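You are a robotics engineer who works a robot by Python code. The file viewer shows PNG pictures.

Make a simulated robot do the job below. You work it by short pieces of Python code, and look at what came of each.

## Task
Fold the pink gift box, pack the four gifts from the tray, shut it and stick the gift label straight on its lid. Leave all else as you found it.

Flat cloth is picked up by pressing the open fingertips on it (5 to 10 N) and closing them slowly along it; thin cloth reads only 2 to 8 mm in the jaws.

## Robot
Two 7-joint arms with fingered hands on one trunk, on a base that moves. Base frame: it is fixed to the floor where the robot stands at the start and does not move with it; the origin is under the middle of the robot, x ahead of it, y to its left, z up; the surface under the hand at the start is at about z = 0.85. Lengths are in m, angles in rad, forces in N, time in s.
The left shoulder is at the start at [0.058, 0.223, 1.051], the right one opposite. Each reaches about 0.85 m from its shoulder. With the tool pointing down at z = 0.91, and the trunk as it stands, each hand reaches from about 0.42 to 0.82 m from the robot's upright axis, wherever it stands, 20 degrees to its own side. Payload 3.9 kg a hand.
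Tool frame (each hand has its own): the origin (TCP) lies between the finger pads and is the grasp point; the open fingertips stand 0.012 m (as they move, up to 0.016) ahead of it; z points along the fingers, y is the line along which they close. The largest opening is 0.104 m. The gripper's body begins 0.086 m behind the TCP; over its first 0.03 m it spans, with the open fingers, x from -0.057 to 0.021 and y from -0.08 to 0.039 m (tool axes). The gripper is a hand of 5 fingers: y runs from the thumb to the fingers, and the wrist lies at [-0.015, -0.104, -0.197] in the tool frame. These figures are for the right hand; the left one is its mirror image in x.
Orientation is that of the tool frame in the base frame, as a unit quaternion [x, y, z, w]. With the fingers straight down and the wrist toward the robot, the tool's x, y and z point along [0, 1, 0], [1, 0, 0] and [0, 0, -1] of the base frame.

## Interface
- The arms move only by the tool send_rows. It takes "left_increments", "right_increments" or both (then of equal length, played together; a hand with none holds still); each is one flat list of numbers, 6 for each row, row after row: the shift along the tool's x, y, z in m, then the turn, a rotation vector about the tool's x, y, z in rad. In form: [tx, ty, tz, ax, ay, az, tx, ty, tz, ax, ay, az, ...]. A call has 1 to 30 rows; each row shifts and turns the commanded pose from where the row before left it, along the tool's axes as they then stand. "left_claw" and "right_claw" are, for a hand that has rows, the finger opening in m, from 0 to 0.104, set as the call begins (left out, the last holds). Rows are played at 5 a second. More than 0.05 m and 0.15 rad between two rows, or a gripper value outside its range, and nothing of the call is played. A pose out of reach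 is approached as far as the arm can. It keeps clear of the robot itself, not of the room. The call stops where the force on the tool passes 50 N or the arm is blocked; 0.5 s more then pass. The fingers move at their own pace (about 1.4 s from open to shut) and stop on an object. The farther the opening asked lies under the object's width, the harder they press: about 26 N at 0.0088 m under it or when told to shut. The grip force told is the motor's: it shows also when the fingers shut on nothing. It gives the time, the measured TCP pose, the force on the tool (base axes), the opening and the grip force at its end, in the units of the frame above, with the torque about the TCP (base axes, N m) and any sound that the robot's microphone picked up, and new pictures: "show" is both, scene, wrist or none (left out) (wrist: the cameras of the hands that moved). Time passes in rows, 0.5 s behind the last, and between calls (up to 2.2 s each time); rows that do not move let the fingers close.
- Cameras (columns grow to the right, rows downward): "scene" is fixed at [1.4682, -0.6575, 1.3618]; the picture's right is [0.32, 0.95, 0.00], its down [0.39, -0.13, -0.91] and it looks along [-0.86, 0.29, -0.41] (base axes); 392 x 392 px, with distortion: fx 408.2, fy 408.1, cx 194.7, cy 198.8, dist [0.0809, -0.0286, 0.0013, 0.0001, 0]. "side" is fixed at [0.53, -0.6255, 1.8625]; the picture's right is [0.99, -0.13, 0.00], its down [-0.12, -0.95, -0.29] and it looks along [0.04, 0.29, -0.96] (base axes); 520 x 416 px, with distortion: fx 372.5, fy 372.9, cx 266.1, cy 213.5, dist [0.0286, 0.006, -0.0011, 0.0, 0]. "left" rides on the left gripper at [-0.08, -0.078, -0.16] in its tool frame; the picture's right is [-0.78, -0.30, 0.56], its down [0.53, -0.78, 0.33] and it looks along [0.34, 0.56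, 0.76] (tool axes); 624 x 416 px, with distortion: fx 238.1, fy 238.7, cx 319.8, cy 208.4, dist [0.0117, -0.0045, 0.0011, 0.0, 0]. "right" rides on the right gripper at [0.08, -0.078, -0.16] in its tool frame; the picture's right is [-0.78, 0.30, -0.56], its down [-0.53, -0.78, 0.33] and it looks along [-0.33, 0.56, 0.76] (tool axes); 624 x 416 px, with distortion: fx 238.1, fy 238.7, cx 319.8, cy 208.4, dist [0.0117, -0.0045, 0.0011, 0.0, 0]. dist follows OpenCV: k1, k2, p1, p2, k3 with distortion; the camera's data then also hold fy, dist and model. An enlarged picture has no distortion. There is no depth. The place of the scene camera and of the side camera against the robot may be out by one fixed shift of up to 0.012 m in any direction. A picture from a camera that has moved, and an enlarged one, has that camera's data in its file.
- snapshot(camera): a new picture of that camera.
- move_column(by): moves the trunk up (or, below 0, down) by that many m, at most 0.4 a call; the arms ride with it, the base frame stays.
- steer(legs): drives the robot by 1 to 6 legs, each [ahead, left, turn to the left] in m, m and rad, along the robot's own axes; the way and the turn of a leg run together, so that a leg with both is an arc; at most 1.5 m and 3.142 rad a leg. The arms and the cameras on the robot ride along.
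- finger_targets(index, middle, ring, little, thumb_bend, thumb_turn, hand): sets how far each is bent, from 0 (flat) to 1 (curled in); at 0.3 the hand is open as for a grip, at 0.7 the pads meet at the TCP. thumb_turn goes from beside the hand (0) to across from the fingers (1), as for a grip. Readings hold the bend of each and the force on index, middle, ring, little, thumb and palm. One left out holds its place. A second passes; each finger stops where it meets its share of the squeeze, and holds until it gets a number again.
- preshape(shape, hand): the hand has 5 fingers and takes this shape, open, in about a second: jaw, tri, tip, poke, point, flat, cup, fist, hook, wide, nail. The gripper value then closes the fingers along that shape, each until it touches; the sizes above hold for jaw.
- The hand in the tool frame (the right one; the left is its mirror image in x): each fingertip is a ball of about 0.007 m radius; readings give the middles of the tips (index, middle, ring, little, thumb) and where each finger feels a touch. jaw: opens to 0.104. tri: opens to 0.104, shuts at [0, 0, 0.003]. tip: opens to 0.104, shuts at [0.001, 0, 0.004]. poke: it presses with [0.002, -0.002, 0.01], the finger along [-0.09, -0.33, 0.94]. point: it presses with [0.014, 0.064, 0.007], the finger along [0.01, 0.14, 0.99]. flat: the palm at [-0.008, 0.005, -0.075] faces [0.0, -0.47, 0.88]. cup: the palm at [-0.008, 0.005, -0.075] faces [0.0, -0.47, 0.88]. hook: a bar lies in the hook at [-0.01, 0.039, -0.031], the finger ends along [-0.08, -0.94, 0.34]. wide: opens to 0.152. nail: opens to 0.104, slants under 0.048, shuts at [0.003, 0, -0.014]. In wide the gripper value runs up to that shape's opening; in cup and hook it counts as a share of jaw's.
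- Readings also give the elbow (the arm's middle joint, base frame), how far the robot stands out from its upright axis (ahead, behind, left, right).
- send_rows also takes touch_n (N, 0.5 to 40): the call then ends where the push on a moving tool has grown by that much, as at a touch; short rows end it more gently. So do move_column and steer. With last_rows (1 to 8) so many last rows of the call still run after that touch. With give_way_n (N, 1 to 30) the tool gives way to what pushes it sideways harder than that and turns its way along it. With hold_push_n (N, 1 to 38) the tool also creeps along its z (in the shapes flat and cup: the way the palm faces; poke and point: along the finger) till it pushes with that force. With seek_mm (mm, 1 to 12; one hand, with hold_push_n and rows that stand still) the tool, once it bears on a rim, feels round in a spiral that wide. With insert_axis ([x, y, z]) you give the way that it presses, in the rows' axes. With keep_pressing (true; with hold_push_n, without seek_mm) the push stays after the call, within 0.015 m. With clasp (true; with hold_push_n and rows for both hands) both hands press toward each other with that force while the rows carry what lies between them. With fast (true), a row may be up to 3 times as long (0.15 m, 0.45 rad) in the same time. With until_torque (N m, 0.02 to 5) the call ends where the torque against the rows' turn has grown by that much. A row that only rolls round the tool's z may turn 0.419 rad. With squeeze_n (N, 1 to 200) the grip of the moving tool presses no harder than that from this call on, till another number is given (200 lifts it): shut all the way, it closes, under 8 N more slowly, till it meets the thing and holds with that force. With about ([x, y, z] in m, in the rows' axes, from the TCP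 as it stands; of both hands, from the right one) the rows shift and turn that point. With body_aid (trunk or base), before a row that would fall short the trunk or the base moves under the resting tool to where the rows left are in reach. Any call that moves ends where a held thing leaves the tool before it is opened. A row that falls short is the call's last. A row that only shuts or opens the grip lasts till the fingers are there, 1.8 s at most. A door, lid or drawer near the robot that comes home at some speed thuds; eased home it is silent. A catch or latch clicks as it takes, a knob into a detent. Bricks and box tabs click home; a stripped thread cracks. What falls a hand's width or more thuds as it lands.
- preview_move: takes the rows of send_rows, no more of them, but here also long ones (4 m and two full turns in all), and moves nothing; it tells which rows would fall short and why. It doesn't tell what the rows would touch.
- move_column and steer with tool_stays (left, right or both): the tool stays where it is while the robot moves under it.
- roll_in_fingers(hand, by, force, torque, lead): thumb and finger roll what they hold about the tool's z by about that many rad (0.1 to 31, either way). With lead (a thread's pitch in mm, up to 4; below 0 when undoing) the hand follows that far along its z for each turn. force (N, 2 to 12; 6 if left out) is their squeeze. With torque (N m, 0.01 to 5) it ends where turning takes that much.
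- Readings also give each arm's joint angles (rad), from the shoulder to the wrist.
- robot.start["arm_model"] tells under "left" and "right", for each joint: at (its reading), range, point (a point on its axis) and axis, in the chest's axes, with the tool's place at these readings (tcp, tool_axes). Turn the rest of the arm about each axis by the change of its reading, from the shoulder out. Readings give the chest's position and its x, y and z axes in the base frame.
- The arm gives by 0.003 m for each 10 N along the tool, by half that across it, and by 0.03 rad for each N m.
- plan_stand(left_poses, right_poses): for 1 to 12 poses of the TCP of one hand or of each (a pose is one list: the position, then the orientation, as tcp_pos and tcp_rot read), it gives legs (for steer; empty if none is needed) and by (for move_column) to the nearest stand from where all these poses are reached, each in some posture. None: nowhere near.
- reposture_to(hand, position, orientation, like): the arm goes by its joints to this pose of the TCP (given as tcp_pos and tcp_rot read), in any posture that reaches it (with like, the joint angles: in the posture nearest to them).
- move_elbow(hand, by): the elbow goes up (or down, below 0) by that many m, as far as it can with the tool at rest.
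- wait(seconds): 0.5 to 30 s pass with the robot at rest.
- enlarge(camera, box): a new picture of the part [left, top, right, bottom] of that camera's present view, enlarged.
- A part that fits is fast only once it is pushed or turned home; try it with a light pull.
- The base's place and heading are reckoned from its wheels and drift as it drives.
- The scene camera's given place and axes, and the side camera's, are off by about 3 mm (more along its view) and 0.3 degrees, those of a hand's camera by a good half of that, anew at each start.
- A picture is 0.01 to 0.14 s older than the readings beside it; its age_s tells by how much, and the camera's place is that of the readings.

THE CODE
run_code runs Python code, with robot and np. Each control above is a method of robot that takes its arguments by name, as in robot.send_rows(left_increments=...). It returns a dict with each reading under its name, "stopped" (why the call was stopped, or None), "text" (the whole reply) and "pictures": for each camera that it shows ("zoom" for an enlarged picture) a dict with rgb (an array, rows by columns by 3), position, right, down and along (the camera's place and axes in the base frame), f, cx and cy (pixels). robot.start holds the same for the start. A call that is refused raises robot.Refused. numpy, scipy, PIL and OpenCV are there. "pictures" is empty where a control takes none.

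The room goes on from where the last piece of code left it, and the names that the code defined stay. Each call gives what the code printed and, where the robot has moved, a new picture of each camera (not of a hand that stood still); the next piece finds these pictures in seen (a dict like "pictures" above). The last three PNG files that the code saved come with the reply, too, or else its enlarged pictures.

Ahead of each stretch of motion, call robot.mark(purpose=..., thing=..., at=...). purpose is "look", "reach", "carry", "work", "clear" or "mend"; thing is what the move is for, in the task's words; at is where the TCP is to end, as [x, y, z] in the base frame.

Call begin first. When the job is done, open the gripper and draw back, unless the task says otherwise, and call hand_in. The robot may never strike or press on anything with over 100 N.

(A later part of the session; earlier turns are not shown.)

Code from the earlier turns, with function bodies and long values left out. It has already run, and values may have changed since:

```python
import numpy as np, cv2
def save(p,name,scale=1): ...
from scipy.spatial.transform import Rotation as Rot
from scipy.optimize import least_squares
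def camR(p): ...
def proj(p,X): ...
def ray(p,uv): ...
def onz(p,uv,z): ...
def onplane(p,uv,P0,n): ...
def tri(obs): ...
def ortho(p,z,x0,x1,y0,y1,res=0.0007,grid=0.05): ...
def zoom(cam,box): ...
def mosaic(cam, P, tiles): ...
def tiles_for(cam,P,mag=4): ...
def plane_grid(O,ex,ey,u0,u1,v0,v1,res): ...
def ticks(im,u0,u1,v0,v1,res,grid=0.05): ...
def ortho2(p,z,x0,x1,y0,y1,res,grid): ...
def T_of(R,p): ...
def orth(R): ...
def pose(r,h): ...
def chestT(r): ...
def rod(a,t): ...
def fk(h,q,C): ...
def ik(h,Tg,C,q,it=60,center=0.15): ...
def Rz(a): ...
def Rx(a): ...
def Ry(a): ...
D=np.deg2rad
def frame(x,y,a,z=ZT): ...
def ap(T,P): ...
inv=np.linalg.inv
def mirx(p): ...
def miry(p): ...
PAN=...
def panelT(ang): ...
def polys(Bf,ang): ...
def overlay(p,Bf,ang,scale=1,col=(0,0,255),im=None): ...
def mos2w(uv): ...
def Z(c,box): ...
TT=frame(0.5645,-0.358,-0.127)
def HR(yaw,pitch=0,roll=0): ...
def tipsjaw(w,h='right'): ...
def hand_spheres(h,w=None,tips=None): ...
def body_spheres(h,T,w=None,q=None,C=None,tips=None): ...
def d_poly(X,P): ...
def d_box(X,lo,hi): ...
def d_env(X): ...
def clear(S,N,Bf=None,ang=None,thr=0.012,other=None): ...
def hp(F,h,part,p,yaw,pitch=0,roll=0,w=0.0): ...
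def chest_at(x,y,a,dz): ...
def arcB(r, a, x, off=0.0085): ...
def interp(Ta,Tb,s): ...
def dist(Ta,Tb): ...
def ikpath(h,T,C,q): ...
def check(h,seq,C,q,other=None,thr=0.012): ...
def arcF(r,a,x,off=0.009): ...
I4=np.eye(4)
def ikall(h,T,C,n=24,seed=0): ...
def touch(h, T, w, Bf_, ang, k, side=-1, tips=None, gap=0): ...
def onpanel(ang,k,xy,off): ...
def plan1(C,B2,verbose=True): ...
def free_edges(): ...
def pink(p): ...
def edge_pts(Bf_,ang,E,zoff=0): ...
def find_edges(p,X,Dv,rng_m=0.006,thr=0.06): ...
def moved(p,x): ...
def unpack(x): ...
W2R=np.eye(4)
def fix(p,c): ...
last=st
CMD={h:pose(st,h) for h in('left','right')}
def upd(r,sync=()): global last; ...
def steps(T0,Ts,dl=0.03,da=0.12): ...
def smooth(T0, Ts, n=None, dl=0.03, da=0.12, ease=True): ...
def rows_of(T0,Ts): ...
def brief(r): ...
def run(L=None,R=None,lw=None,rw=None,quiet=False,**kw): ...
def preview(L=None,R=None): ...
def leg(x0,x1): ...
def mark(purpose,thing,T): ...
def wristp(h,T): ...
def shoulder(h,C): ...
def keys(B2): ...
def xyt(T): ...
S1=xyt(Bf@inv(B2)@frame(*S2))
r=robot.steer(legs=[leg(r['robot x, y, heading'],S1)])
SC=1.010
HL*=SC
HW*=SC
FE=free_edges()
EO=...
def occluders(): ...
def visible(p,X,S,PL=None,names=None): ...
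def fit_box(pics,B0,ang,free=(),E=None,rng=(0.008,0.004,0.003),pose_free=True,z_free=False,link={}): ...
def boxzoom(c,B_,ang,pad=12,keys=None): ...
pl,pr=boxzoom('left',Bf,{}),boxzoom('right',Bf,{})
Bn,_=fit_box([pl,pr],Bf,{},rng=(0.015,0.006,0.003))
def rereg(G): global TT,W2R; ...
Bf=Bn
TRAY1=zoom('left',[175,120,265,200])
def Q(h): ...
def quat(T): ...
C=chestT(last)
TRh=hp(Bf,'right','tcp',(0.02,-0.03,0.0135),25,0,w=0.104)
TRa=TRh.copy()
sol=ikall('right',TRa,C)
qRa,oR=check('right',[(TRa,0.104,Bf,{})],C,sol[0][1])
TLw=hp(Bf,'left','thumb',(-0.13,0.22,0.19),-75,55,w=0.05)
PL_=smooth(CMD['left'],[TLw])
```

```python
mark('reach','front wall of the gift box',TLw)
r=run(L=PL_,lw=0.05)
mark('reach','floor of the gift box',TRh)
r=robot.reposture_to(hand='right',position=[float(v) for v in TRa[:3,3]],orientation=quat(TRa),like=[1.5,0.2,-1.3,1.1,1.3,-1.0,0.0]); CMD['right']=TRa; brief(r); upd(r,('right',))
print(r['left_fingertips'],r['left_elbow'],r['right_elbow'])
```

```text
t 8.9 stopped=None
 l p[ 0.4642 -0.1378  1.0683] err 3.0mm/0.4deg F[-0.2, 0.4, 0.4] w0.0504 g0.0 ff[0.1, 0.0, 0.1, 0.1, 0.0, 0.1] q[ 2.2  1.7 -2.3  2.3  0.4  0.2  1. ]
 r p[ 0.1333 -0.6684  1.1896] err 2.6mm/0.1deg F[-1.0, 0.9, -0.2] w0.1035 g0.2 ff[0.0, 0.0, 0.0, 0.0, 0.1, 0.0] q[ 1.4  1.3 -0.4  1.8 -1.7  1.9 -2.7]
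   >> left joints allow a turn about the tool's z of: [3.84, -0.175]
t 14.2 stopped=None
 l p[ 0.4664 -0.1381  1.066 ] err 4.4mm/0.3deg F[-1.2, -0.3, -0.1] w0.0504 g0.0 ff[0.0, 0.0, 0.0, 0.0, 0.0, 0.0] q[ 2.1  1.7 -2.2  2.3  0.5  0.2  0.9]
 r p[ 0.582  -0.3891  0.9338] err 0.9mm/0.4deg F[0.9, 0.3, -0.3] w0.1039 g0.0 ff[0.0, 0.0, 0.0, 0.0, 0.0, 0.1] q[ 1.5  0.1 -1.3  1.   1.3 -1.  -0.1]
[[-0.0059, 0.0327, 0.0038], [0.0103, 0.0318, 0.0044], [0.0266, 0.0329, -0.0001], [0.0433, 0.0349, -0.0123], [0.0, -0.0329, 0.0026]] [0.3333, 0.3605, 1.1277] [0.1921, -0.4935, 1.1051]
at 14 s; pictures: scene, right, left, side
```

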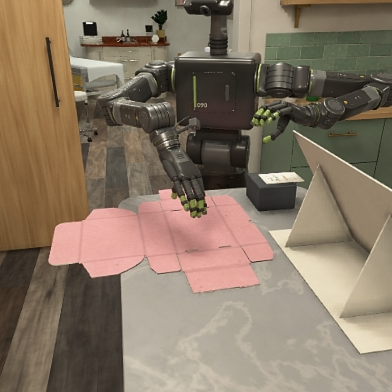

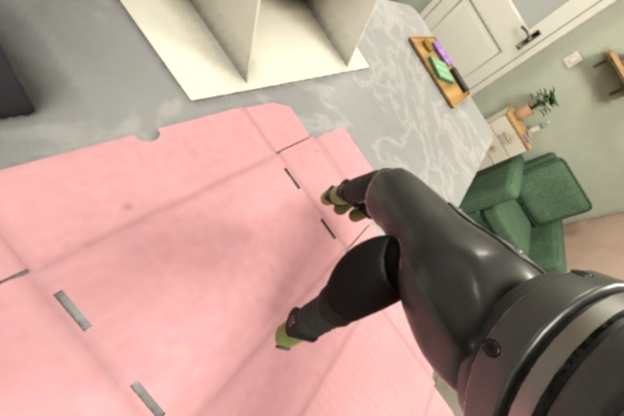

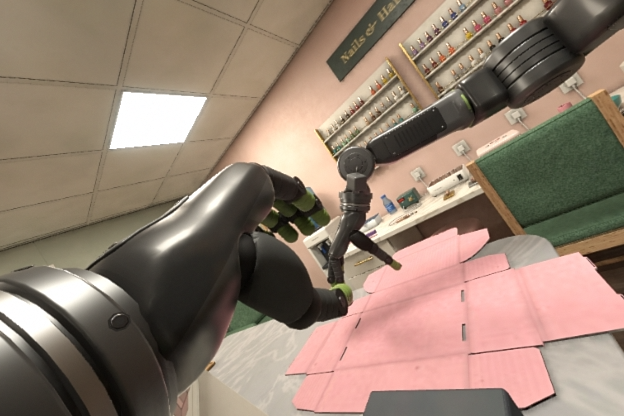

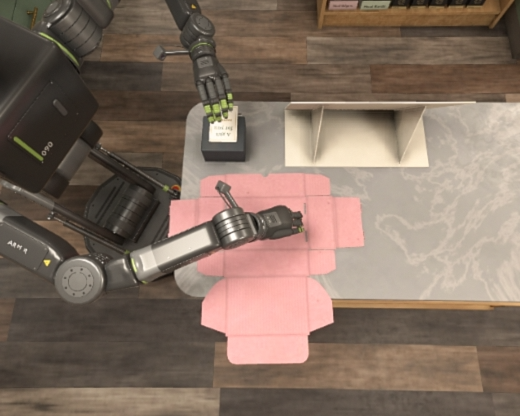

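```python
TRAY2=zoom('right',[390,25,500,115]); save(TRAY2,'a.png',2)
print(robot.snapshot(camera='left').keys())
r0=robot.preview_move(left_increments=[0]*6,right_increments=[0]*6); print(r0['text'])
for h in('left','right'): print(ap(pose(last,h),last[h+'_fingertips']).round(4).tolist()); 
print(ap(CMD['left'],last['left_fingertips']).round(4).tolist())
pr=boxzoom('right',Bf,{}); fit_box([pr],Bf,{}); fit_box([pr],Bf,{},z_free=True)
def up(T,dz): T=T.copy(); T[2,3]+=dz; return T
r=run(R=steps(CMD['right'],[up(TRh,0.012)],dl=0.02),quiet=True)
r=run(R=steps(CMD['right'],[up(TRh,-0.01)],dl=0.004),touch_n=3)
print(ap(pose(r,'right'),r['right_fingertips']).round(4))
```

```text
dict_keys(['stopped', 'text', 'taken', 'pictures'])
every row is in reach
left fingertips at the last pose, as now bent (base frame): [[0.462, -0.162, 1.093], [0.479, -0.159, 1.093], [0.494, -0.154, 1.096], [0.509, -0.143, 1.104], [0.462, -0.123, 1.04]]
right fingertips at the last pose, as now bent (base frame): [[0.635, -0.366, 0.93], [0.641, -0.382, 0.929], [0.646, -0.398, 0.933], [0.649, -0.413, 0.952], [0.526, -0.408, 0.931]]
[[0.4638, -0.1606, 1.0906], [0.4798, -0.1581, 1.0896], [0.4954, -0.1527, 1.0931], [0.5106, -0.1414, 1.1018], [0.464, -0.1216, 1.0375]]
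[[0.6354, -0.3654, 0.9308], [0.6422, -0.3814, 0.9295], [0.6469, -0.3972, 0.9336], [0.6499, -0.4118, 0.9531], [0.5259, -0.4074, 0.9322]]
[[0.4609, -0.1632, 1.0927], [0.4769, -0.1608, 1.0916], [0.4926, -0.1554, 1.0951], [0.5078, -0.1442, 1.1037], [0.4611, -0.1241, 1.0396]]
fit [ 0.5645 -0.3578 -0.1091] z 0.8500 {} n [32] med 0.02
fit [ 0.566  -0.3574 -0.1097] z 0.8489 {} n [32] med 0.05
t 16.8 stopped=stopped in row 5 (right hand): the force on the tool changed by as much as was asked; the commanded pose now lies on the row's line, as far along as the tool got
 l p[ 0.4664 -0.1379  1.066 ] err 4.5mm/0.3deg F[-0.9, -0.8, -0.9] w0.0504 g0.0 ff[0.1, 0.1, 0.1, 0.1, 0.0, 0.0] q[ 2.1  1.7 -2.2  2.3  0.5  0.2  0.9]
 r p[ 0.5811 -0.3899  0.8634] err 9.9mm/0.8deg F[0.5, -0.2, 1.3] w0.1033 g0.1 ff[0.0, 1.1, 0.0, 0.0, 0.0, 0.0] q[ 1.3  0.1 -1.3  1.   1.3 -0.9 -0.1]
   >> right joints allow a turn about the tool's z of: [1.745, -0.524]
   >> stopped in row 5 (right hand): the force on the tool changed by as much as was asked; the commanded pose now lies on the row's line, as far along as the tool got
[[ 0.6343 -0.3656  0.8614]
 [ 0.6413 -0.3816  0.8601]
 [ 0.6461 -0.3974  0.8643]
 [ 0.6489 -0.412   0.8837]
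 [ 0.5252 -0.4087  0.8608]]
at 17 s; pictures: scene, right, side, a.png
```

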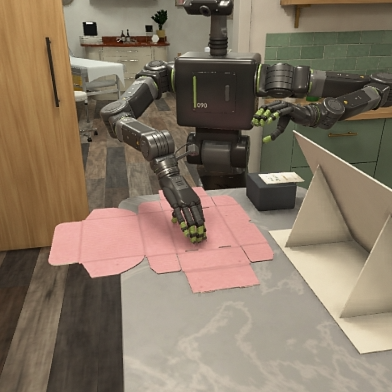

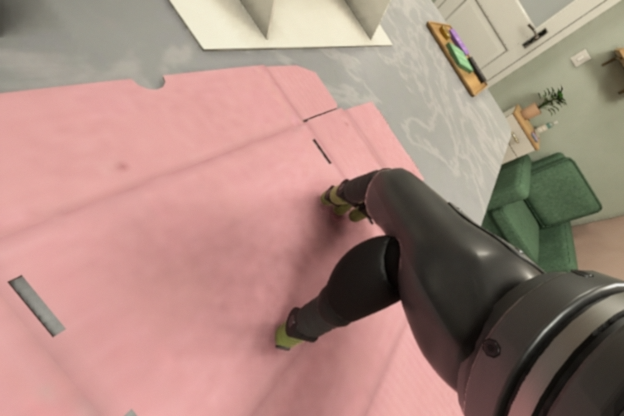

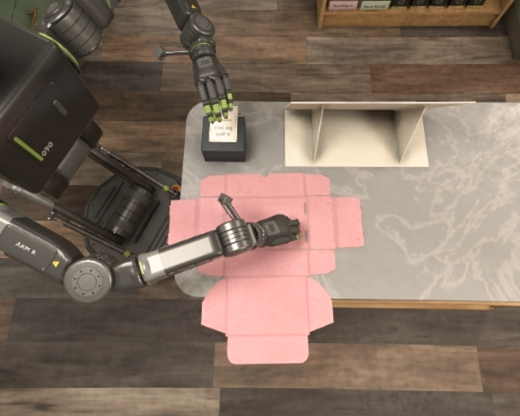

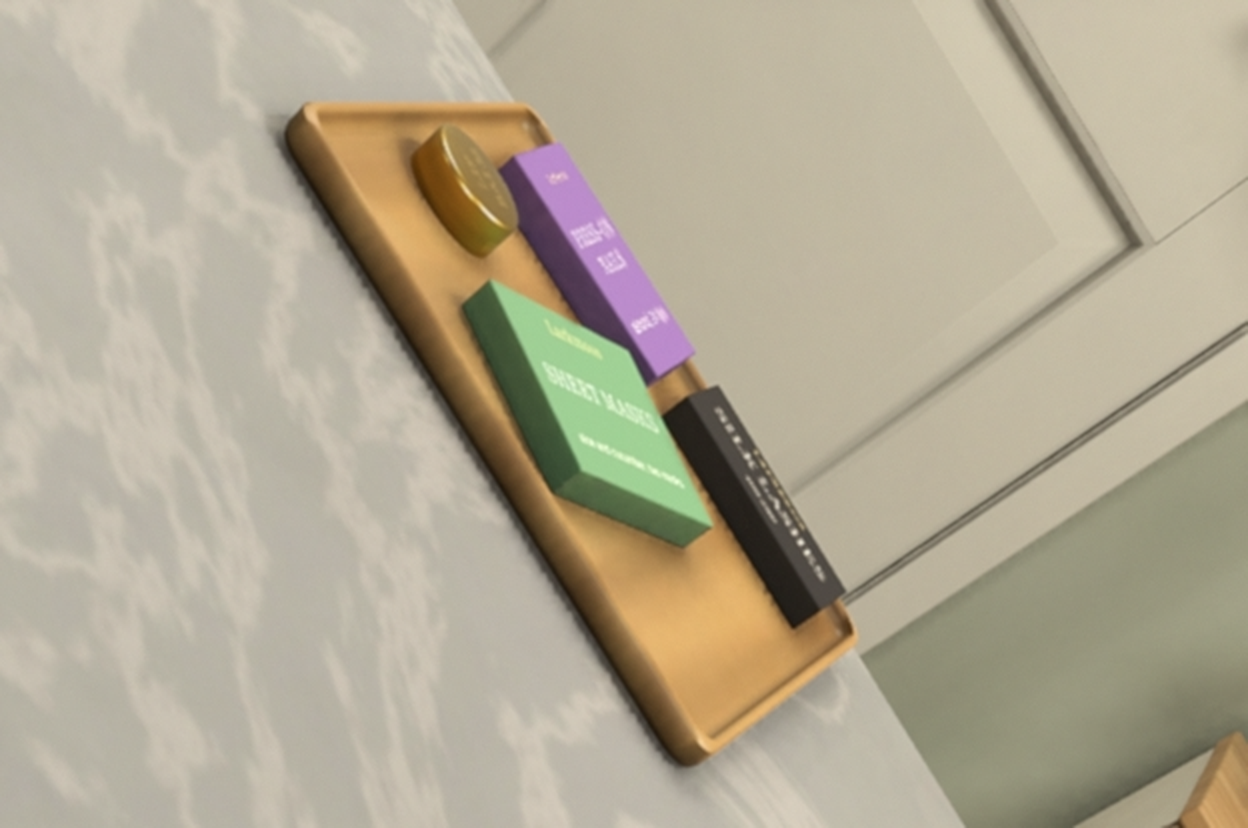

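```python
mark('work','pink gift box (hold it on the table)',TRh)
r=run(R=[CMD['right']]*4,hold_push_n=6,keep_pressing=True)
B2=TT@frame(-0.14,-0.055,D(16),0)
cur=np.array(last['robot x, y, heading']); S2=xyt(B2@inv(Bf)@frame(*cur)); print(cur,S2,leg(cur,S2))
```

```text
t 18.0 stopped=None
 l p[ 0.4663 -0.1377  1.0685] err 4.1mm/0.3deg F[-0.1, -0.8, -0.5] w0.0504 g0.1 ff[0.0, 0.0, 0.1, 0.0, 0.0, 0.1] q[ 2.1  1.7 -2.2  2.3  0.5  0.2  0.9]
 r p[ 0.5813 -0.3896  0.8631] err 0.5mm/0.5deg F[-1.3, 0.2, 5.2] w0.1037 g0.2 ff[0.0, 5.4, 0.0, 0.1, 0.2, 0.0] q[ 1.3  0.1 -1.3  1.   1.3 -0.9 -0.1]
   >> right joints allow a turn about the tool's z of: [1.745, -0.524]
[ 0.0276 -0.0986 -0.57  ] [-0.16781365 -0.28559077 -0.30507515] [-0.09806184838054517, -0.2529135594539178, 0.2649248500292716]
at 18 s; pictures: scene, side
```

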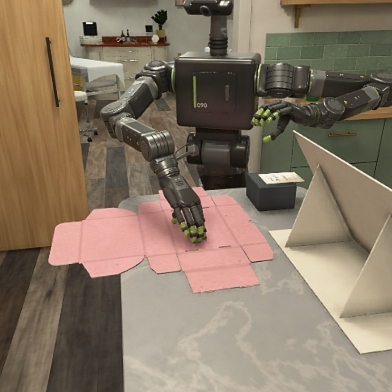

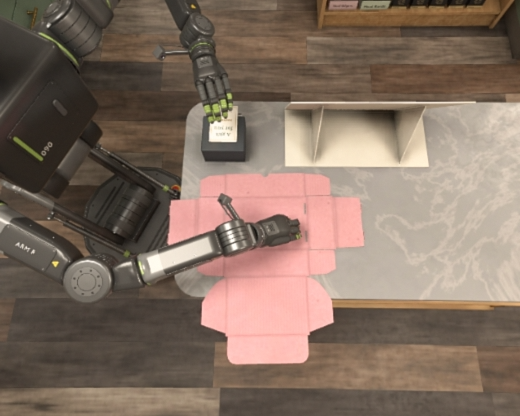

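```python
T=CMD['right']@T_of(Rx(-0.013),[0,0,0]); print(ap(T,last['right_fingertips'])[[1,4],2]-ap(CMD['right'],last['right_fingertips'])[[1,4],2])
r=run(R=[T]*3,hold_push_n=7,keep_pressing=True)
ff=r['right_finger forces']
if ff[4]>1.5 and sum(ff[:3])>1.5:
    G=inv(Bf)@pose(last,'right')
    mark('carry','pink gift box (slide it to the table end)',B2@G)
    r=robot.steer(legs=[leg(np.array(last['robot x, y, heading']),S2)]); upd(r,('left','right')); brief(r); print(r['robot x, y, heading'])
    Bp=pose(last,'right')@inv(G); print(xyt(Bp),xyt(B2))
```

```text
[ 0.0007759  -0.00076607]
t 19.1 stopped=None
 l p[ 0.4664 -0.1375  1.0685] err 4.3mm/0.3deg F[0.5, 0.2, 0.0] w0.0504 g0.1 ff[0.0, 0.0, 0.0, 0.1, 0.0, 0.0] q[ 2.1  1.7 -2.2  2.3  0.5  0.2  0.9]
 r p[ 0.5816 -0.3897  0.8628] err 0.4mm/0.4deg F[-1.6, -1.6, 6.1] w0.1034 g0.1 ff[0.0, 3.9, 0.0, 0.0, 2.2, 0.0] q[ 1.3  0.1 -1.3  1.   1.3 -0.9 -0.1]
   >> right joints allow a turn about the tool's z of: [1.745, -0.524]
t 21.6 stopped=None
 l p[ 0.2644 -0.2119  1.0673] err 0.0mm/0.0deg F[-0.1, -0.3, -0.3] w0.0504 g0.0 ff[0.0, 0.1, 0.1, 0.0, 0.0, 0.0] q[ 2.1  1.7 -2.2  2.3  0.5  0.2  0.9]
 r p[ 0.4435 -0.4263  0.8629] err 0.0mm/0.0deg F[-0.6, -3.3, 6.7] w0.0941 g0.1 ff[0.1, 5.5, 0.1, 0.0, 1.0, 0.0] q[ 1.3  0.1 -1.3  1.   1.3 -0.9 -0.1]
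[-0.1685, -0.2923, -0.308]
[ 0.41930748 -0.39969018  0.14522456] [ 0.41873502 -0.39494848  0.15025593]
at 22 s; pictures: scene, right, left, side
```

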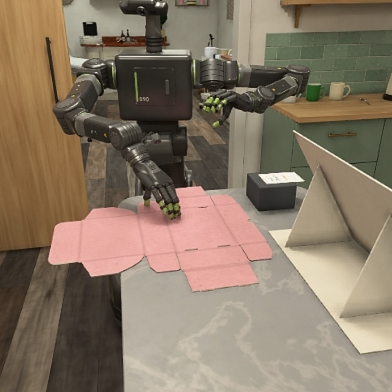

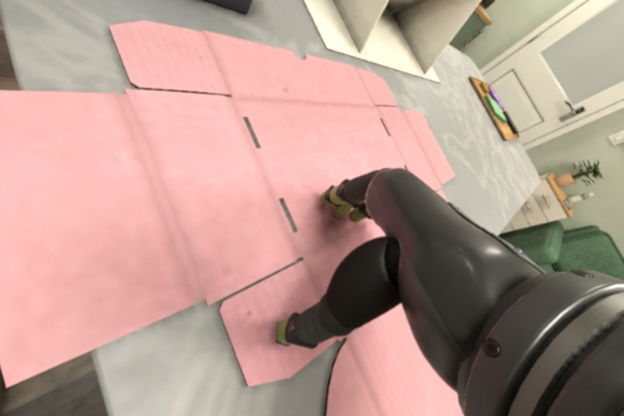

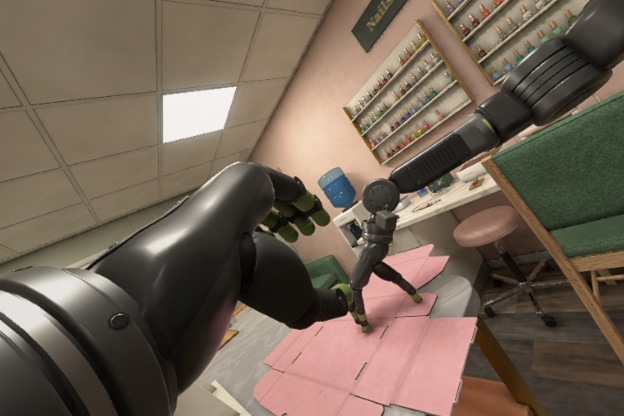

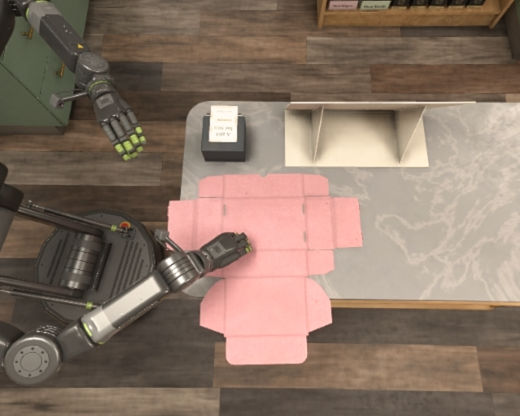

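```python
print(last['text'])
ps,pc=boxzoom('side',Bf,{}),boxzoom('scene',Bf,{})
Bs,_=fit_box([ps,pc],Bf,{},rng=(0.012,0.005,0.003))
pl,pr=boxzoom('left',Bf,{}),boxzoom('right',Bf,{})
Bl,_=fit_box([pl],Bs,{},rng=(0.012,0.005,0.003));Br,_=fit_box([pr],Bs,{},rng=(0.012,0.005,0.003))
save(overlay(pr,Br,{},1.5),'a.png'); save(zoom('left',[335,280,435,345]),'b.png',1.5); save(zoom('scene',[135,180,200,230]),'c.png',2)
```

```text
t: 21.6
left_tcp_pos: [0.2644, -0.2119, 1.0673]
left_tcp_rot: [0.868, 0.18, 0.096, 0.452]
left_contact_force: [-0.1, -0.3, -0.3]
left_wrist_torque: [0.02, -0.03, 0.0]
left_grip_width: 0.0504
left_grasp_force: 0.0
left_shape: jaw
left_bend: [0.51, 0.51, 0.5, 0.51, 0.5, 1.0]
left_finger forces: [0.0, 0.1, 0.1, 0.0, 0.0, 0.0]
left_fingertips: [[-0.0059, 0.0327, 0.0038], [0.0103, 0.0318, 0.0044], [0.0266, 0.0329, -0.0001], [0.0433, 0.0349, -0.0123], [0.0, -0.0329, 0.0026]]
left_joint angles: [2.107, 1.698, -2.239, 2.346, 0.457, 0.223, 0.929]
left_elbow: [0.008, 0.2348, 1.1296]
right_tcp_pos: [0.4435, -0.4263, 0.8629]
right_tcp_rot: [0.473, 0.881, 0.01, 0.009]
right_contact_force: [-0.6, -3.3, 6.7]
right_wrist_torque: [0.09, -0.23, -0.06]
right_grip_width: 0.0941
right_grasp_force: 0.1
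right_shape: jaw
right_bend: [0.3, 0.31, 0.3, 0.3, 0.38, 0.97]
right_finger forces: [0.1, 5.5, 0.1, 0.0, 1.0, 0.0]
right_fingertips: [[0.0058, 0.0582, 0.0027], [-0.011, 0.0582, 0.0047], [-0.028, 0.0591, -0.0002], [-0.0428, 0.0573, -0.0197], [0.0009, -0.057, 0.0007]]
right_touch: [-, [-0.0085, 0.0606, 0.0118], -, -, [0.0016, -0.0586, 0.0081]]
right_joint angles: [1.339, 0.134, -1.319, 0.969, 1.288, -0.908, -0.122]
right_elbow: [0.0839, -0.6256, 1.0646]
trunk travel left (down, up): [-0.268, 0.124]
robot x, y, heading: [-0.1685, -0.2923, -0.308]
stands out: [0.703, 0.385, 0.622, 0.322]
chest position: [-0.1797, -0.2809, 1.154]
chest axes: [[0.952, -0.301, -0.0565], [0.3014, 0.9535, -0.0014], [0.0542, -0.0157, 0.9984]]
fit [ 0.5602 -0.3586 -0.1116] z 0.8500 {} n [125, 132] med 0.70
fit [ 0.5597 -0.3564 -0.1089] z 0.8500 {} n [78] med 0.38
fit [ 0.5613 -0.3609 -0.1097] z 0.8500 {} n [64] med 0.38
at 26 s; pictures: a.png, b.png, c.png
```

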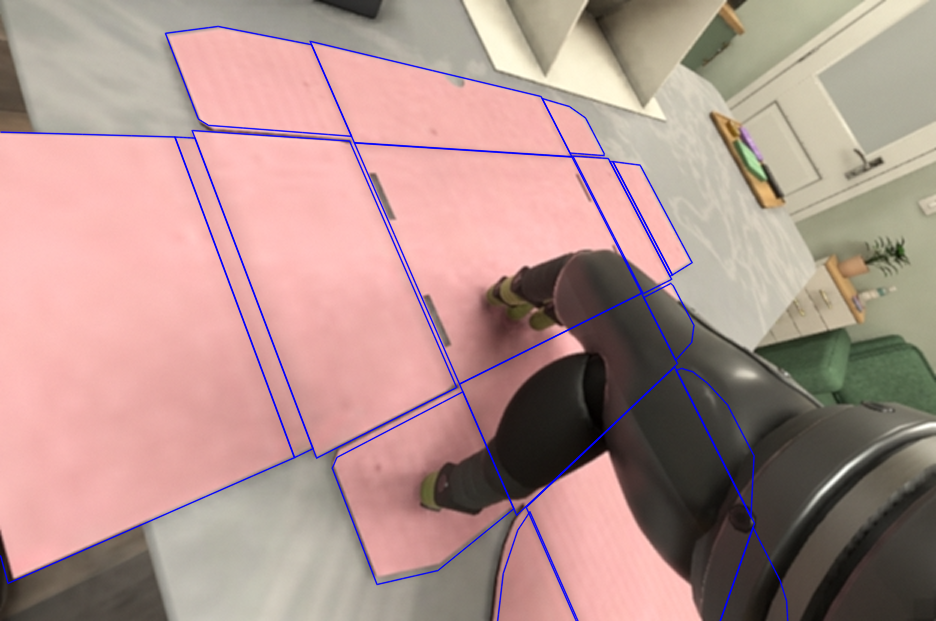

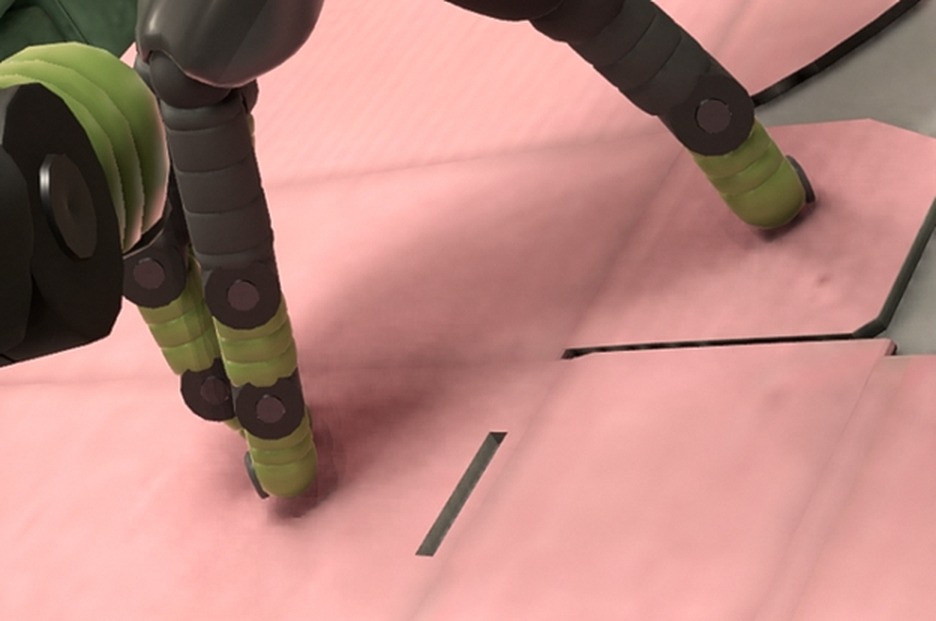

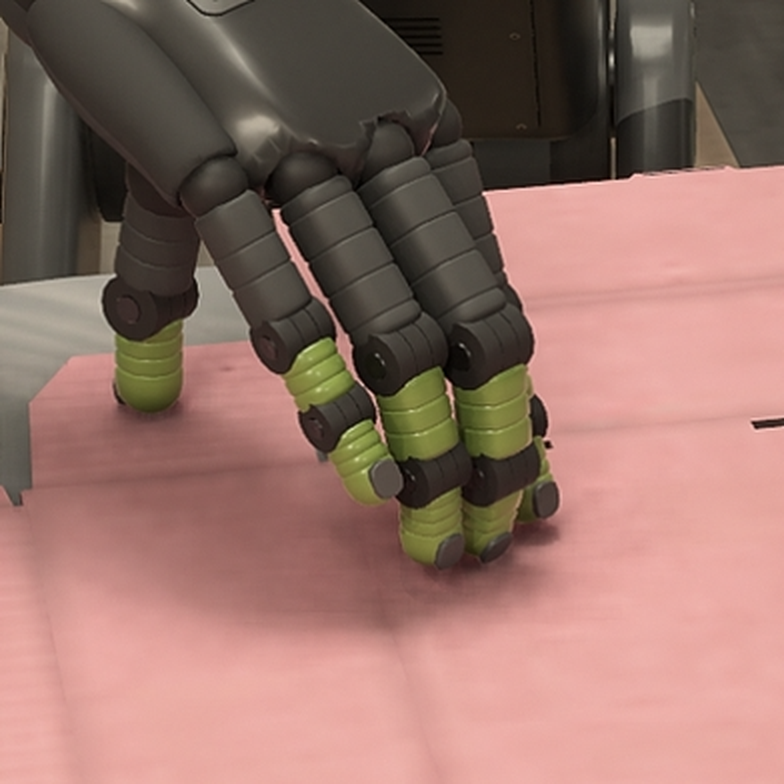

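```python
Bf=frame(0.5605,-0.3588,-0.1103)
def cmd_sync(hs=('left','right')):
    r0=robot.preview_move(**{h+'_increments':[0]*6 for h in hs})
    for h in hs:
        P=np.array(r0[h+' fingertips at the last pose, as now bent (base frame)']); Tm=pose(last,h); P0=ap(Tm,last[h+'_fingertips'])
        CMD[h]=Tm.copy(); CMD[h][:3,3]+=(P-P0).mean(0); print(h,'cmd-meas',((P-P0).mean(0)*1000).round(1))
cmd_sync()
C=chestT(last)
TRup=up(CMD['right'],0.015)
oR=body_spheres('right',TRup,0.104,Q('right'),C)
B2=TT@frame(-0.14,-0.05,D(16),0)
def back(T,d): return T@T_of(np.eye(3),[0,0,-d])
for yw in(-45,-60):
    G=hp(I4,'left','tcp',(-0.262,0.047,0.003),yw,88)
    seq=[(up(back(Bf@G,0.06),0.01),0.04,Bf,{}),(Bf@G,0.04,Bf,{}),(Bf@G,0,Bf,{}),(B2@G,0,B2,{})]
    check('left',seq,C,Q('left'),oR)
    preview(L=[s[0] for s in seq])
```

```text
left cmd-meas [-0.6 -1.6  0.8]
right cmd-meas [-0.  -0.2 -0.9]
l ok [ 0.8  1.  -1.9  1.7  1.2  1.5 -0.4] elz 1.00 []
l ok [ 0.7  0.8 -1.7  1.5  1.2  1.4 -0.4] elz 0.97 ['thumbTip-table 9']
l ok [ 0.7  0.8 -1.7  1.5  1.2  1.4 -0.3] elz 0.96 ['littleTip-table 4', 'thumbTip-In -3']
l ok [ 0.3  0.5 -1.5  1.7  1.1  1.4 -1. ] elz 0.86 ['thumbTip-In -3']
every row is in reach
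l ok [ 0.9  1.  -1.9  1.5  1.   1.5 -0.1] elz 1.01 []
l ok [ 0.8  0.8 -1.7  1.4  1.   1.4 -0. ] elz 0.98 ['thumbTip-table 10']
l ok [ 0.8  0.8 -1.7  1.4  1.   1.4 -0. ] elz 0.97 ['littleTip-table 4', 'thumbTip-In -3']
l ok [ 0.4  0.6 -1.5  1.7  1.   1.2 -0.8] elz 0.88 ['thumbTip-In -3']
every row is in reach
at 28 s; pictures: scene, side
```

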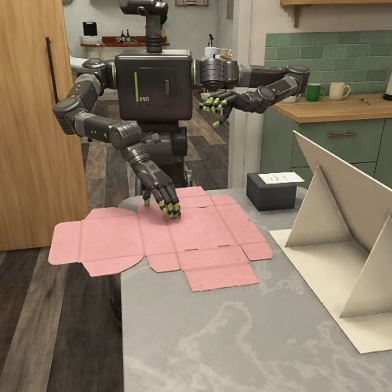

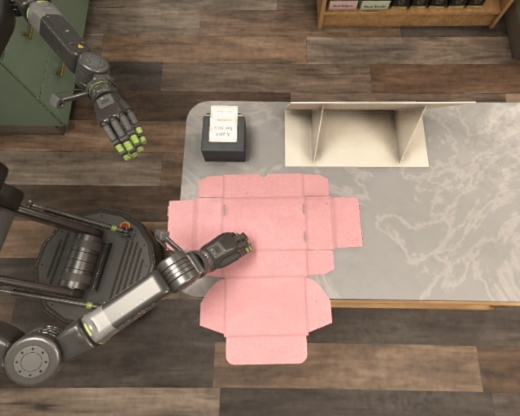

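```python
G=hp(I4,'left','tcp',(-0.260,0.045,0.003),-48,88)
Tpre=back(Bf@G,0.045)
PL_=smooth(CMD['left'],[up(back(Bf@G,0.09),0.04),Tpre]); print(len(PL_))
check('left',[(T,0.04,Bf,{}) for T in PL_[2::3]],C,Q('left'),oR)
mark('mend','pink gift box (it did not slide; take its flap)',Bf@G)
r=run(L=PL_,R=steps(CMD['right'],[TRup],dl=0.005),lw=0.04,rw=0.104)
pl=Z('left',[280,150,624,380]); save(overlay(pl,Bf,{},1.6),'a.png')
```

```text
10
l ok [ 1.7  1.5 -2.4  2.3  1.2  0.8 -0.2] elz 1.14 []
l ok [ 1.1  1.2 -2.2  2.   1.2  1.4 -0.4] elz 1.07 []
l ok [ 0.8  1.  -1.9  1.7  1.2  1.5 -0.3] elz 1.00 []
t 31.6 stopped=None
 l p[ 0.2819 -0.2497  0.8547] err 1.4mm/0.4deg F[0.1, -0.2, 0.6] w0.0409 g0.2 ff[0.1, 0.0, 0.0, 0.0, 0.1, 0.1] q[ 0.9  0.9 -2.1  1.6  1.3  1.6 -0.4]
 r p[ 0.4422 -0.4242  0.8781] err 2.8mm/0.0deg F[-0.5, -0.3, 0.3] w0.0996 g0.0 ff[0.0, 0.0, 0.0, 0.1, 0.0, 0.0] q[ 1.4  0.1 -1.3  1.   1.3 -0.9 -0.1]
   >> left joints allow a turn about the tool's z of: [5.411, -2.618]
   >> right joints allow a turn about the tool's z of: [1.745, -0.524]
at 32 s; pictures: scene, right, left, side, a.png
```

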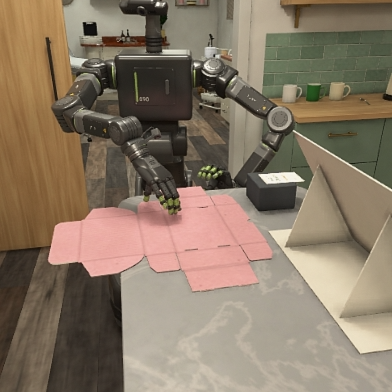

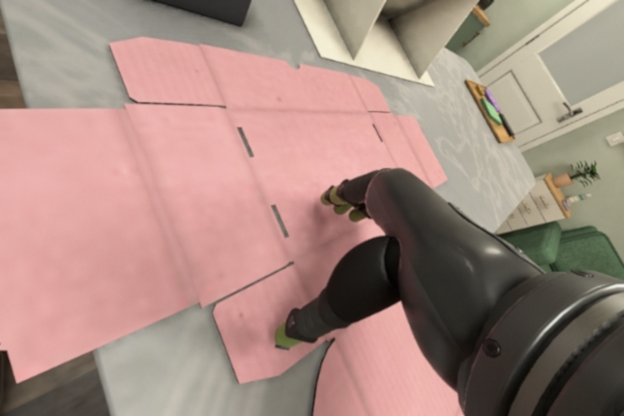

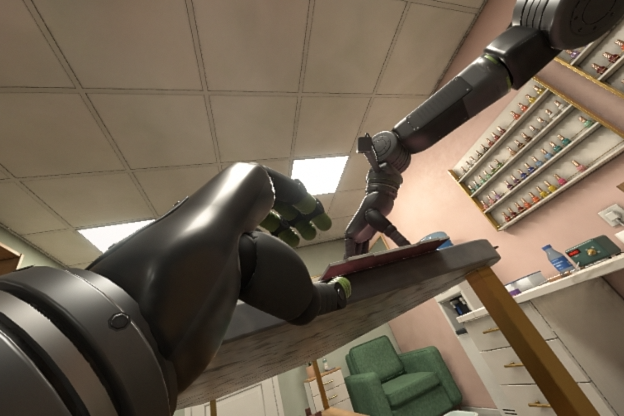

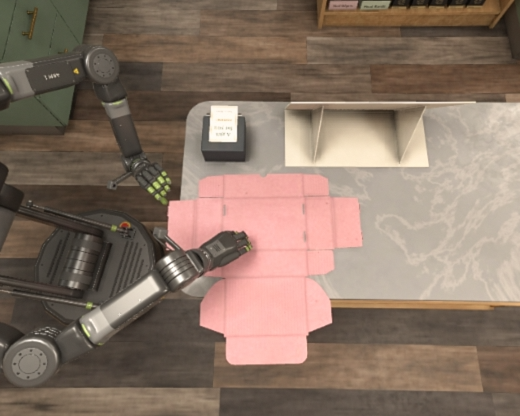

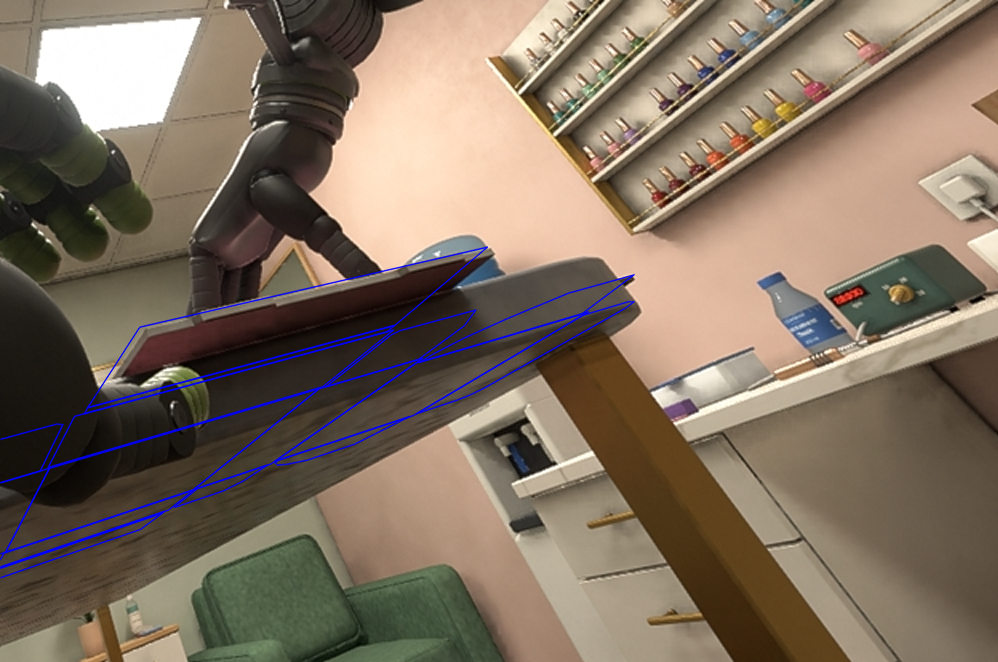

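```python
r=run(L=steps(CMD['left'],[Bf@G],dl=0.012),touch_n=6,lw=0.025)
if not r['stopped']:
    r=run(L=[CMD['left']]*3,lw=0.0,squeeze_n=16)
    print(r['left_fingertips'],r.get('left_touch'))
```

```text
t 33.8 stopped=None
 l p[ 0.306  -0.2852  0.853 ] err 1.1mm/0.5deg F[-0.3, 0.4, 1.1] w0.0236 g0.1 ff[0.0, 0.0, 0.0, 0.0, 0.1, 0.1] q[ 1.   0.8 -2.   1.5  1.3  1.5 -0.3]
 r p[ 0.4422 -0.4243  0.878 ] err 2.7mm/0.0deg F[0.2, 0.0, -0.7] w0.0996 g0.0 ff[0.1, 0.1, 0.0, 0.0, 0.1, 0.0] q[ 1.4  0.1 -1.3  1.   1.3 -0.9 -0.1]
   >> left joints allow a turn about the tool's z of: [5.585, -2.443]
t 35.5 stopped=None
 l p[ 0.3063 -0.2852  0.8531] err 0.8mm/0.3deg F[0.4, -0.4, 1.8] w0.0000 g15.8 ff[11.5, 2.4, 4.0, 0.6, 16.9, 0.1] q[ 1.   0.8 -2.   1.5  1.3  1.5 -0.3]
 r p[ 0.4422 -0.424   0.878 ] err 3.0mm/0.0deg F[0.2, 0.1, 0.5] w0.0996 g0.0 ff[0.0, 0.0, 0.0, 0.0, 0.0, 0.1] q[ 1.4  0.1 -1.3  1.   1.3 -0.9 -0.1]
   >> left joints allow a turn about the tool's z of: [5.585, -2.443]
[[-0.0087, 0.0036, 0.0054], [0.0111, 0.005, 0.0032], [0.0283, 0.0046, 0.0007], [0.0427, 0.0024, -0.0119], [-0.0011, -0.0082, 0.0028]] [[-0.0084, 0.0002, 0.0044], [0.0108, -0.0003, 0.0036], [0.0278, -0.0008, 0.0007], [0.0421, -0.0035, -0.0116], [-0.0006, -0.0034, 0.0024]]
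at 36 s; pictures: scene, left, side
```

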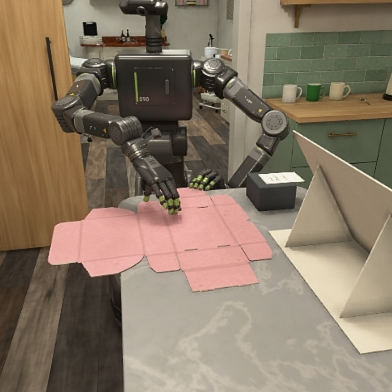

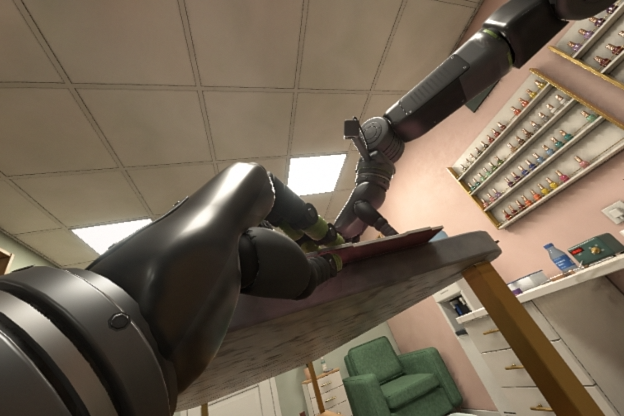

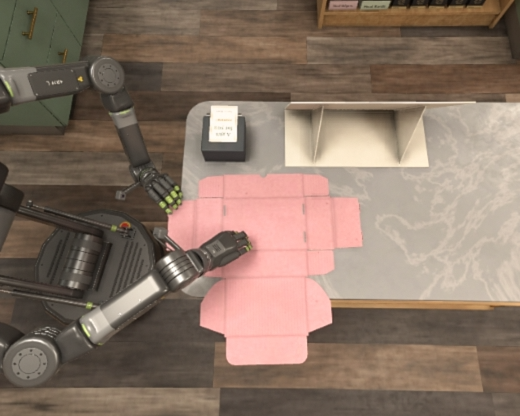

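```python
Tend=up(B2@G,0.001)
mark('carry','pink gift box (draw it to the table end)',Tend)
r=run(L=smooth(CMD['left'],[Tend],n=12))
ps,pc,pr=boxzoom('side',B2,{}),boxzoom('scene',B2,{}),boxzoom('right',B2,{})
print(xyt(B2))
Bs,_=fit_box([ps,pc],B2,{},rng=(0.025,0.012,0.005,0.003)); Br,_=fit_box([pr],Bs,{})
save(overlay(ps,Bs,{},1.6),'a.png')
```

```text
t 38.5 stopped=None
 l p[ 0.1558 -0.3849  0.8542] err 0.6mm/0.2deg F[0.9, -0.6, 0.0] w0.0000 g15.8 ff[12.7, 1.2, 3.7, 0.0, 17.6, 0.1] q[ 0.7  0.5 -2.   1.8  1.4  1.7 -1.1]
 r p[ 0.442  -0.4247  0.8781] err 2.5mm/0.0deg F[-0.1, -0.5, 0.6] w0.0996 g0.0 ff[0.0, 0.1, 0.1, 0.0, 0.0, 0.0] q[ 1.4  0.1 -1.3  1.   1.3 -0.9 -0.1]
   >> left joints allow a turn about the tool's z of: [1.92, -3.142]
[ 0.41937822 -0.38999002  0.15025593]
fit [ 0.4181 -0.3836  0.1796] z 0.8500 {} n [123, 132] med 0.76
fit [ 0.4179 -0.3867  0.1838] z 0.8500 {} n [32] med 0.31
at 38 s; pictures: scene, left, side, a.png
```

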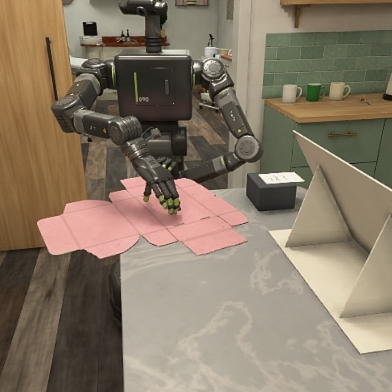

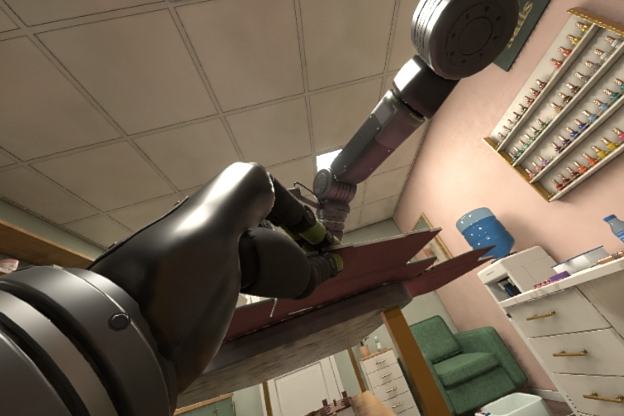

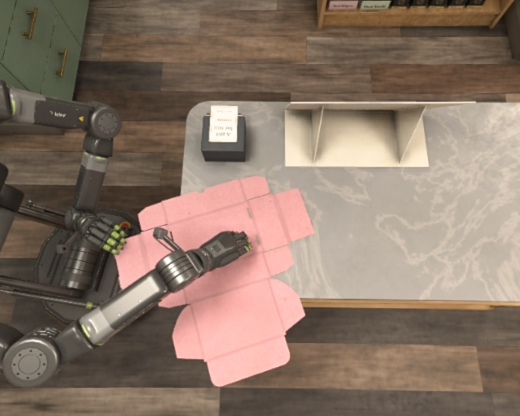

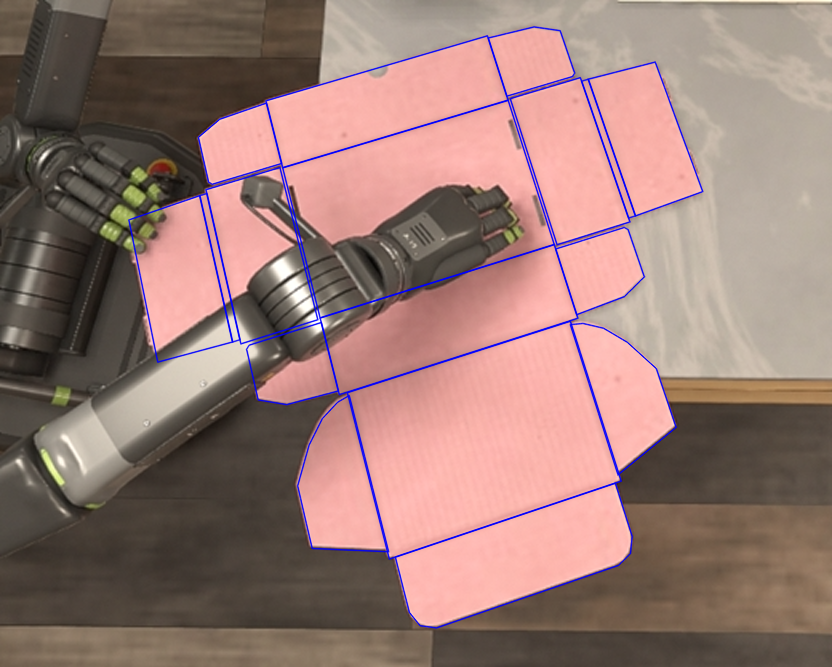

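```python
Bf=frame(0.418,-0.3852,0.1815); TH=0.003
print(ap(inv(Bf),ap(pose(last,'right'),last['right_fingertips'])).round(3))
C=chestT(last)
def arcF(r,a,x,off=0.009):
    a=D(a); return (x,HW+r*np.cos(a)+off*np.sin(a),TH/2+r*np.sin(a)-off*np.cos(a))
TRp=up(CMD['right'],-0.0155); oR=body_spheres('right',TRp,0.104,Q('right'),C)
W=0.05
way=[hp(Bf,'left','tcp',(-0.255,0.085,0.006),-52,88),hp(Bf,'left','tcp',(-0.18,0.145,0.012),-66,88),hp(Bf,'left','thumb',(-0.096,0.140,-0.016),-78,88,w=W)]
PL_=smooth(CMD['left'],way); print(len(PL_))
q,_=check('left',[(T,W,Bf,{}) for T in PL_],C,Q('left'),oR)
arc=[(0.060,0,-78,88),(0.060,15,-78,86),(0.060,30,-78,84),(0.060,45,-78,82),(0.060,60,-79,80),(0.060,75,-80,77),(0.060,90,-81,74),(0.060,105,-82,71),(0.06,120,-83,68)]
seq=[(hp(Bf,'left','thumb',arcF(r,a,-0.094),yw,pt,w=W),W,Bf,dict(F=a)) for r,a,yw,pt in arc]
check('left',seq,C,q,oR); preview(L=way+[s[0] for s in seq])
```

```text
[[ 0.068 -0.015  0.027]
 [ 0.075 -0.03   0.025]
 [ 0.082 -0.046  0.03 ]
 [ 0.085 -0.06   0.05 ]
 [-0.037 -0.067  0.025]]
10
l ok [ 0.6  0.6 -1.9  1.8  1.3  1.6 -1.1] elz 0.90 []
l ok [ 0.5  0.6 -1.8  1.8  1.2  1.5 -1. ] elz 0.90 []
l ok [ 0.5  0.7 -1.8  1.8  1.2  1.5 -0.9] elz 0.92 []
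l ok [ 0.5  0.8 -1.7  1.8  1.1  1.4 -0.8] elz 0.93 []
l ok [ 0.5  0.9 -1.7  1.8  1.1  1.4 -0.6] elz 0.95 []
l ok [ 0.5  0.9 -1.6  1.8  1.   1.4 -0.5] elz 0.96 []
l ok [ 0.6  0.9 -1.6  1.7  1.   1.3 -0.3] elz 0.97 ['thumbTip-eFn 12']
l ok [ 0.6  0.9 -1.6  1.6  1.   1.3 -0.2] elz 0.97 ['thumbTip-eFn 11']
l ok [ 0.6  0.9 -1.5  1.6  0.9  1.3 -0. ] elz 0.97 ['thumb-F 8', 'thumb-eFn 9']
l ok [ 0.7  0.9 -1.5  1.5  0.9  1.3  0.1] elz 0.97 ['thumb-F 6']
l ok [ 0.7  0.9 -1.5  1.5  0.9  1.3  0.1] elz 0.98 ['thumb-F -3', 'thumb-eFn 10']
l ok [ 0.7  1.  -1.4  1.6  0.9  1.2  0.1] elz 0.99 ['thumbTip-F 0', 'thumb-eFn 11']
l ok [ 0.7  1.  -1.4  1.7  0.9  1.1  0.1] elz 1.00 ['thumbTip-F -0']
l ok [ 0.7  1.  -1.4  1.7  0.9  1.   0. ] elz 1.00 ['thumbTip-F -0']
l ok [ 0.7  1.  -1.4  1.8  0.9  0.9  0.1] elz 1.01 ['thumbTip-F -0']
l ok [ 0.8  1.  -1.4  1.8  0.9  0.8  0.1] elz 1.01 ['thumbTip-F 0']
l ok [ 0.8  1.  -1.3  1.8  0.9  0.7  0.1] elz 1.01 ['thumbTip-F -0']
l ok [ 0.8  1.  -1.3  1.8  0.9  0.6  0.1] elz 1.01 ['thumbTip-F 0']
l ok [ 0.9  1.  -1.3  1.8  0.9  0.6  0.1] elz 1.01 ['thumbTip-F -0', 'index-other:cam 33']
every row is in reach
at 38 s; pictures: scene, side
```

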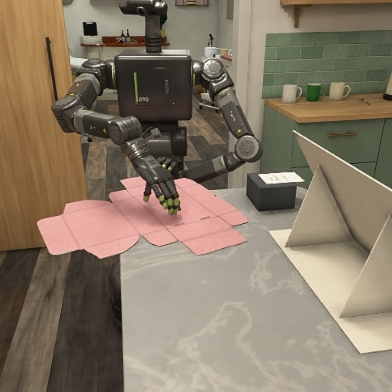

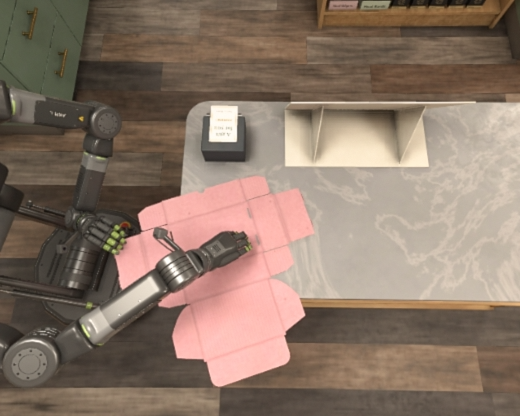

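```python
mark('work','floor of the gift box (hold it down)',TRp)
r=run(R=steps(CMD['right'],[up(CMD['right'],-0.013)],dl=0.007),quiet=True)
r=run(R=[CMD['right']]*3,hold_push_n=10,keep_pressing=True)
mark('reach','front wall of the gift box',way[-1])
PL_=[back(CMD['left'],0.002)]+smooth(back(CMD['left'],0.002),way)
r=run(L=PL_,lw=W,quiet=True)
arc=[(0.060,0,-78,88),(0.060,15,-78,86),(0.060,30,-78,84),(0.060,45,-78,82),(0.060,60,-79,80),(0.060,75,-80,77),(0.060,90,-81,74),(0.060,100,-82,72),(0.060,110,-82,70)]
AF=[hp(Bf,'left','thumb',arcF(r_,a,-0.094),yw,pt,w=W) for r_,a,yw,pt in arc]
mark('work','front wall of the gift box',AF[-1])
r=run(L=smooth(CMD['left'],AF,n=14)+[AF[-1]]*2)
print(r.get('left_touch'))
an={'F':110}
ps,pc,pr=boxzoom('side',Bf,an),boxzoom('scene',Bf,an),boxzoom('right',Bf,an)
Bs,an=fit_box([ps,pc,pr],Bf,an,free=['F','eFn','eFp'])
save(overlay(pc,Bs,an,2.4),'a.png'); save(overlay(pr,Bs,an,1.5),'b.png')
```

```text
t 40.5 stopped=None
 l p[ 0.1555 -0.3848  0.8543] err 0.5mm/0.3deg F[1.8, 0.5, 0.4] w0.0000 g15.7 ff[12.3, 1.1, 4.0, 0.1, 17.0, 0.0] q[ 0.7  0.5 -2.   1.8  1.4  1.7 -1.1]
 r p[ 0.4427 -0.4266  0.8622] err 2.0mm/0.4deg F[-1.1, -0.3, 10.0] w0.1032 g0.1 ff[0.0, 4.9, 0.1, 0.0, 4.5, 0.0] q[ 1.3  0.1 -1.3  1.   1.3 -0.9 -0.1]
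   >> right joints allow a turn about the tool's z of: [1.745, -0.524]
t 47.8 stopped=None
 l p[ 0.3152 -0.3466  0.9407] err 2.1mm/0.9deg F[-5.0, 4.8, -3.7] w0.0497 g0.0 ff[0.0, 0.0, 0.0, 0.0, 6.7, 0.0] q[ 1.4  0.9 -2.2  1.8  1.4  0.9 -0.1]
 r p[ 0.4475 -0.4289  0.8762] err 15.0mm/1.1deg F[5.6, -6.5, 12.4] w0.0932 g0.1 ff[6.6, 3.8, 0.0, 0.1, 3.4, 0.1] q[ 1.3  0.1 -1.3  1.   1.3 -0.9 -0.1]
   >> left joints allow a turn about the tool's z of: [2.793, -1.571]
[None, None, None, None, [-0.0002, -0.0271, 0.0038]]
fit [ 0.4216 -0.3817  0.2135] z 0.8500 {'F': 110.0, 'eFn': 0.0, 'eFp': 0.0} n [6, 7, 0] med 0.33
at 48 s; pictures: scene, right, left, side, a.png, b.png
```

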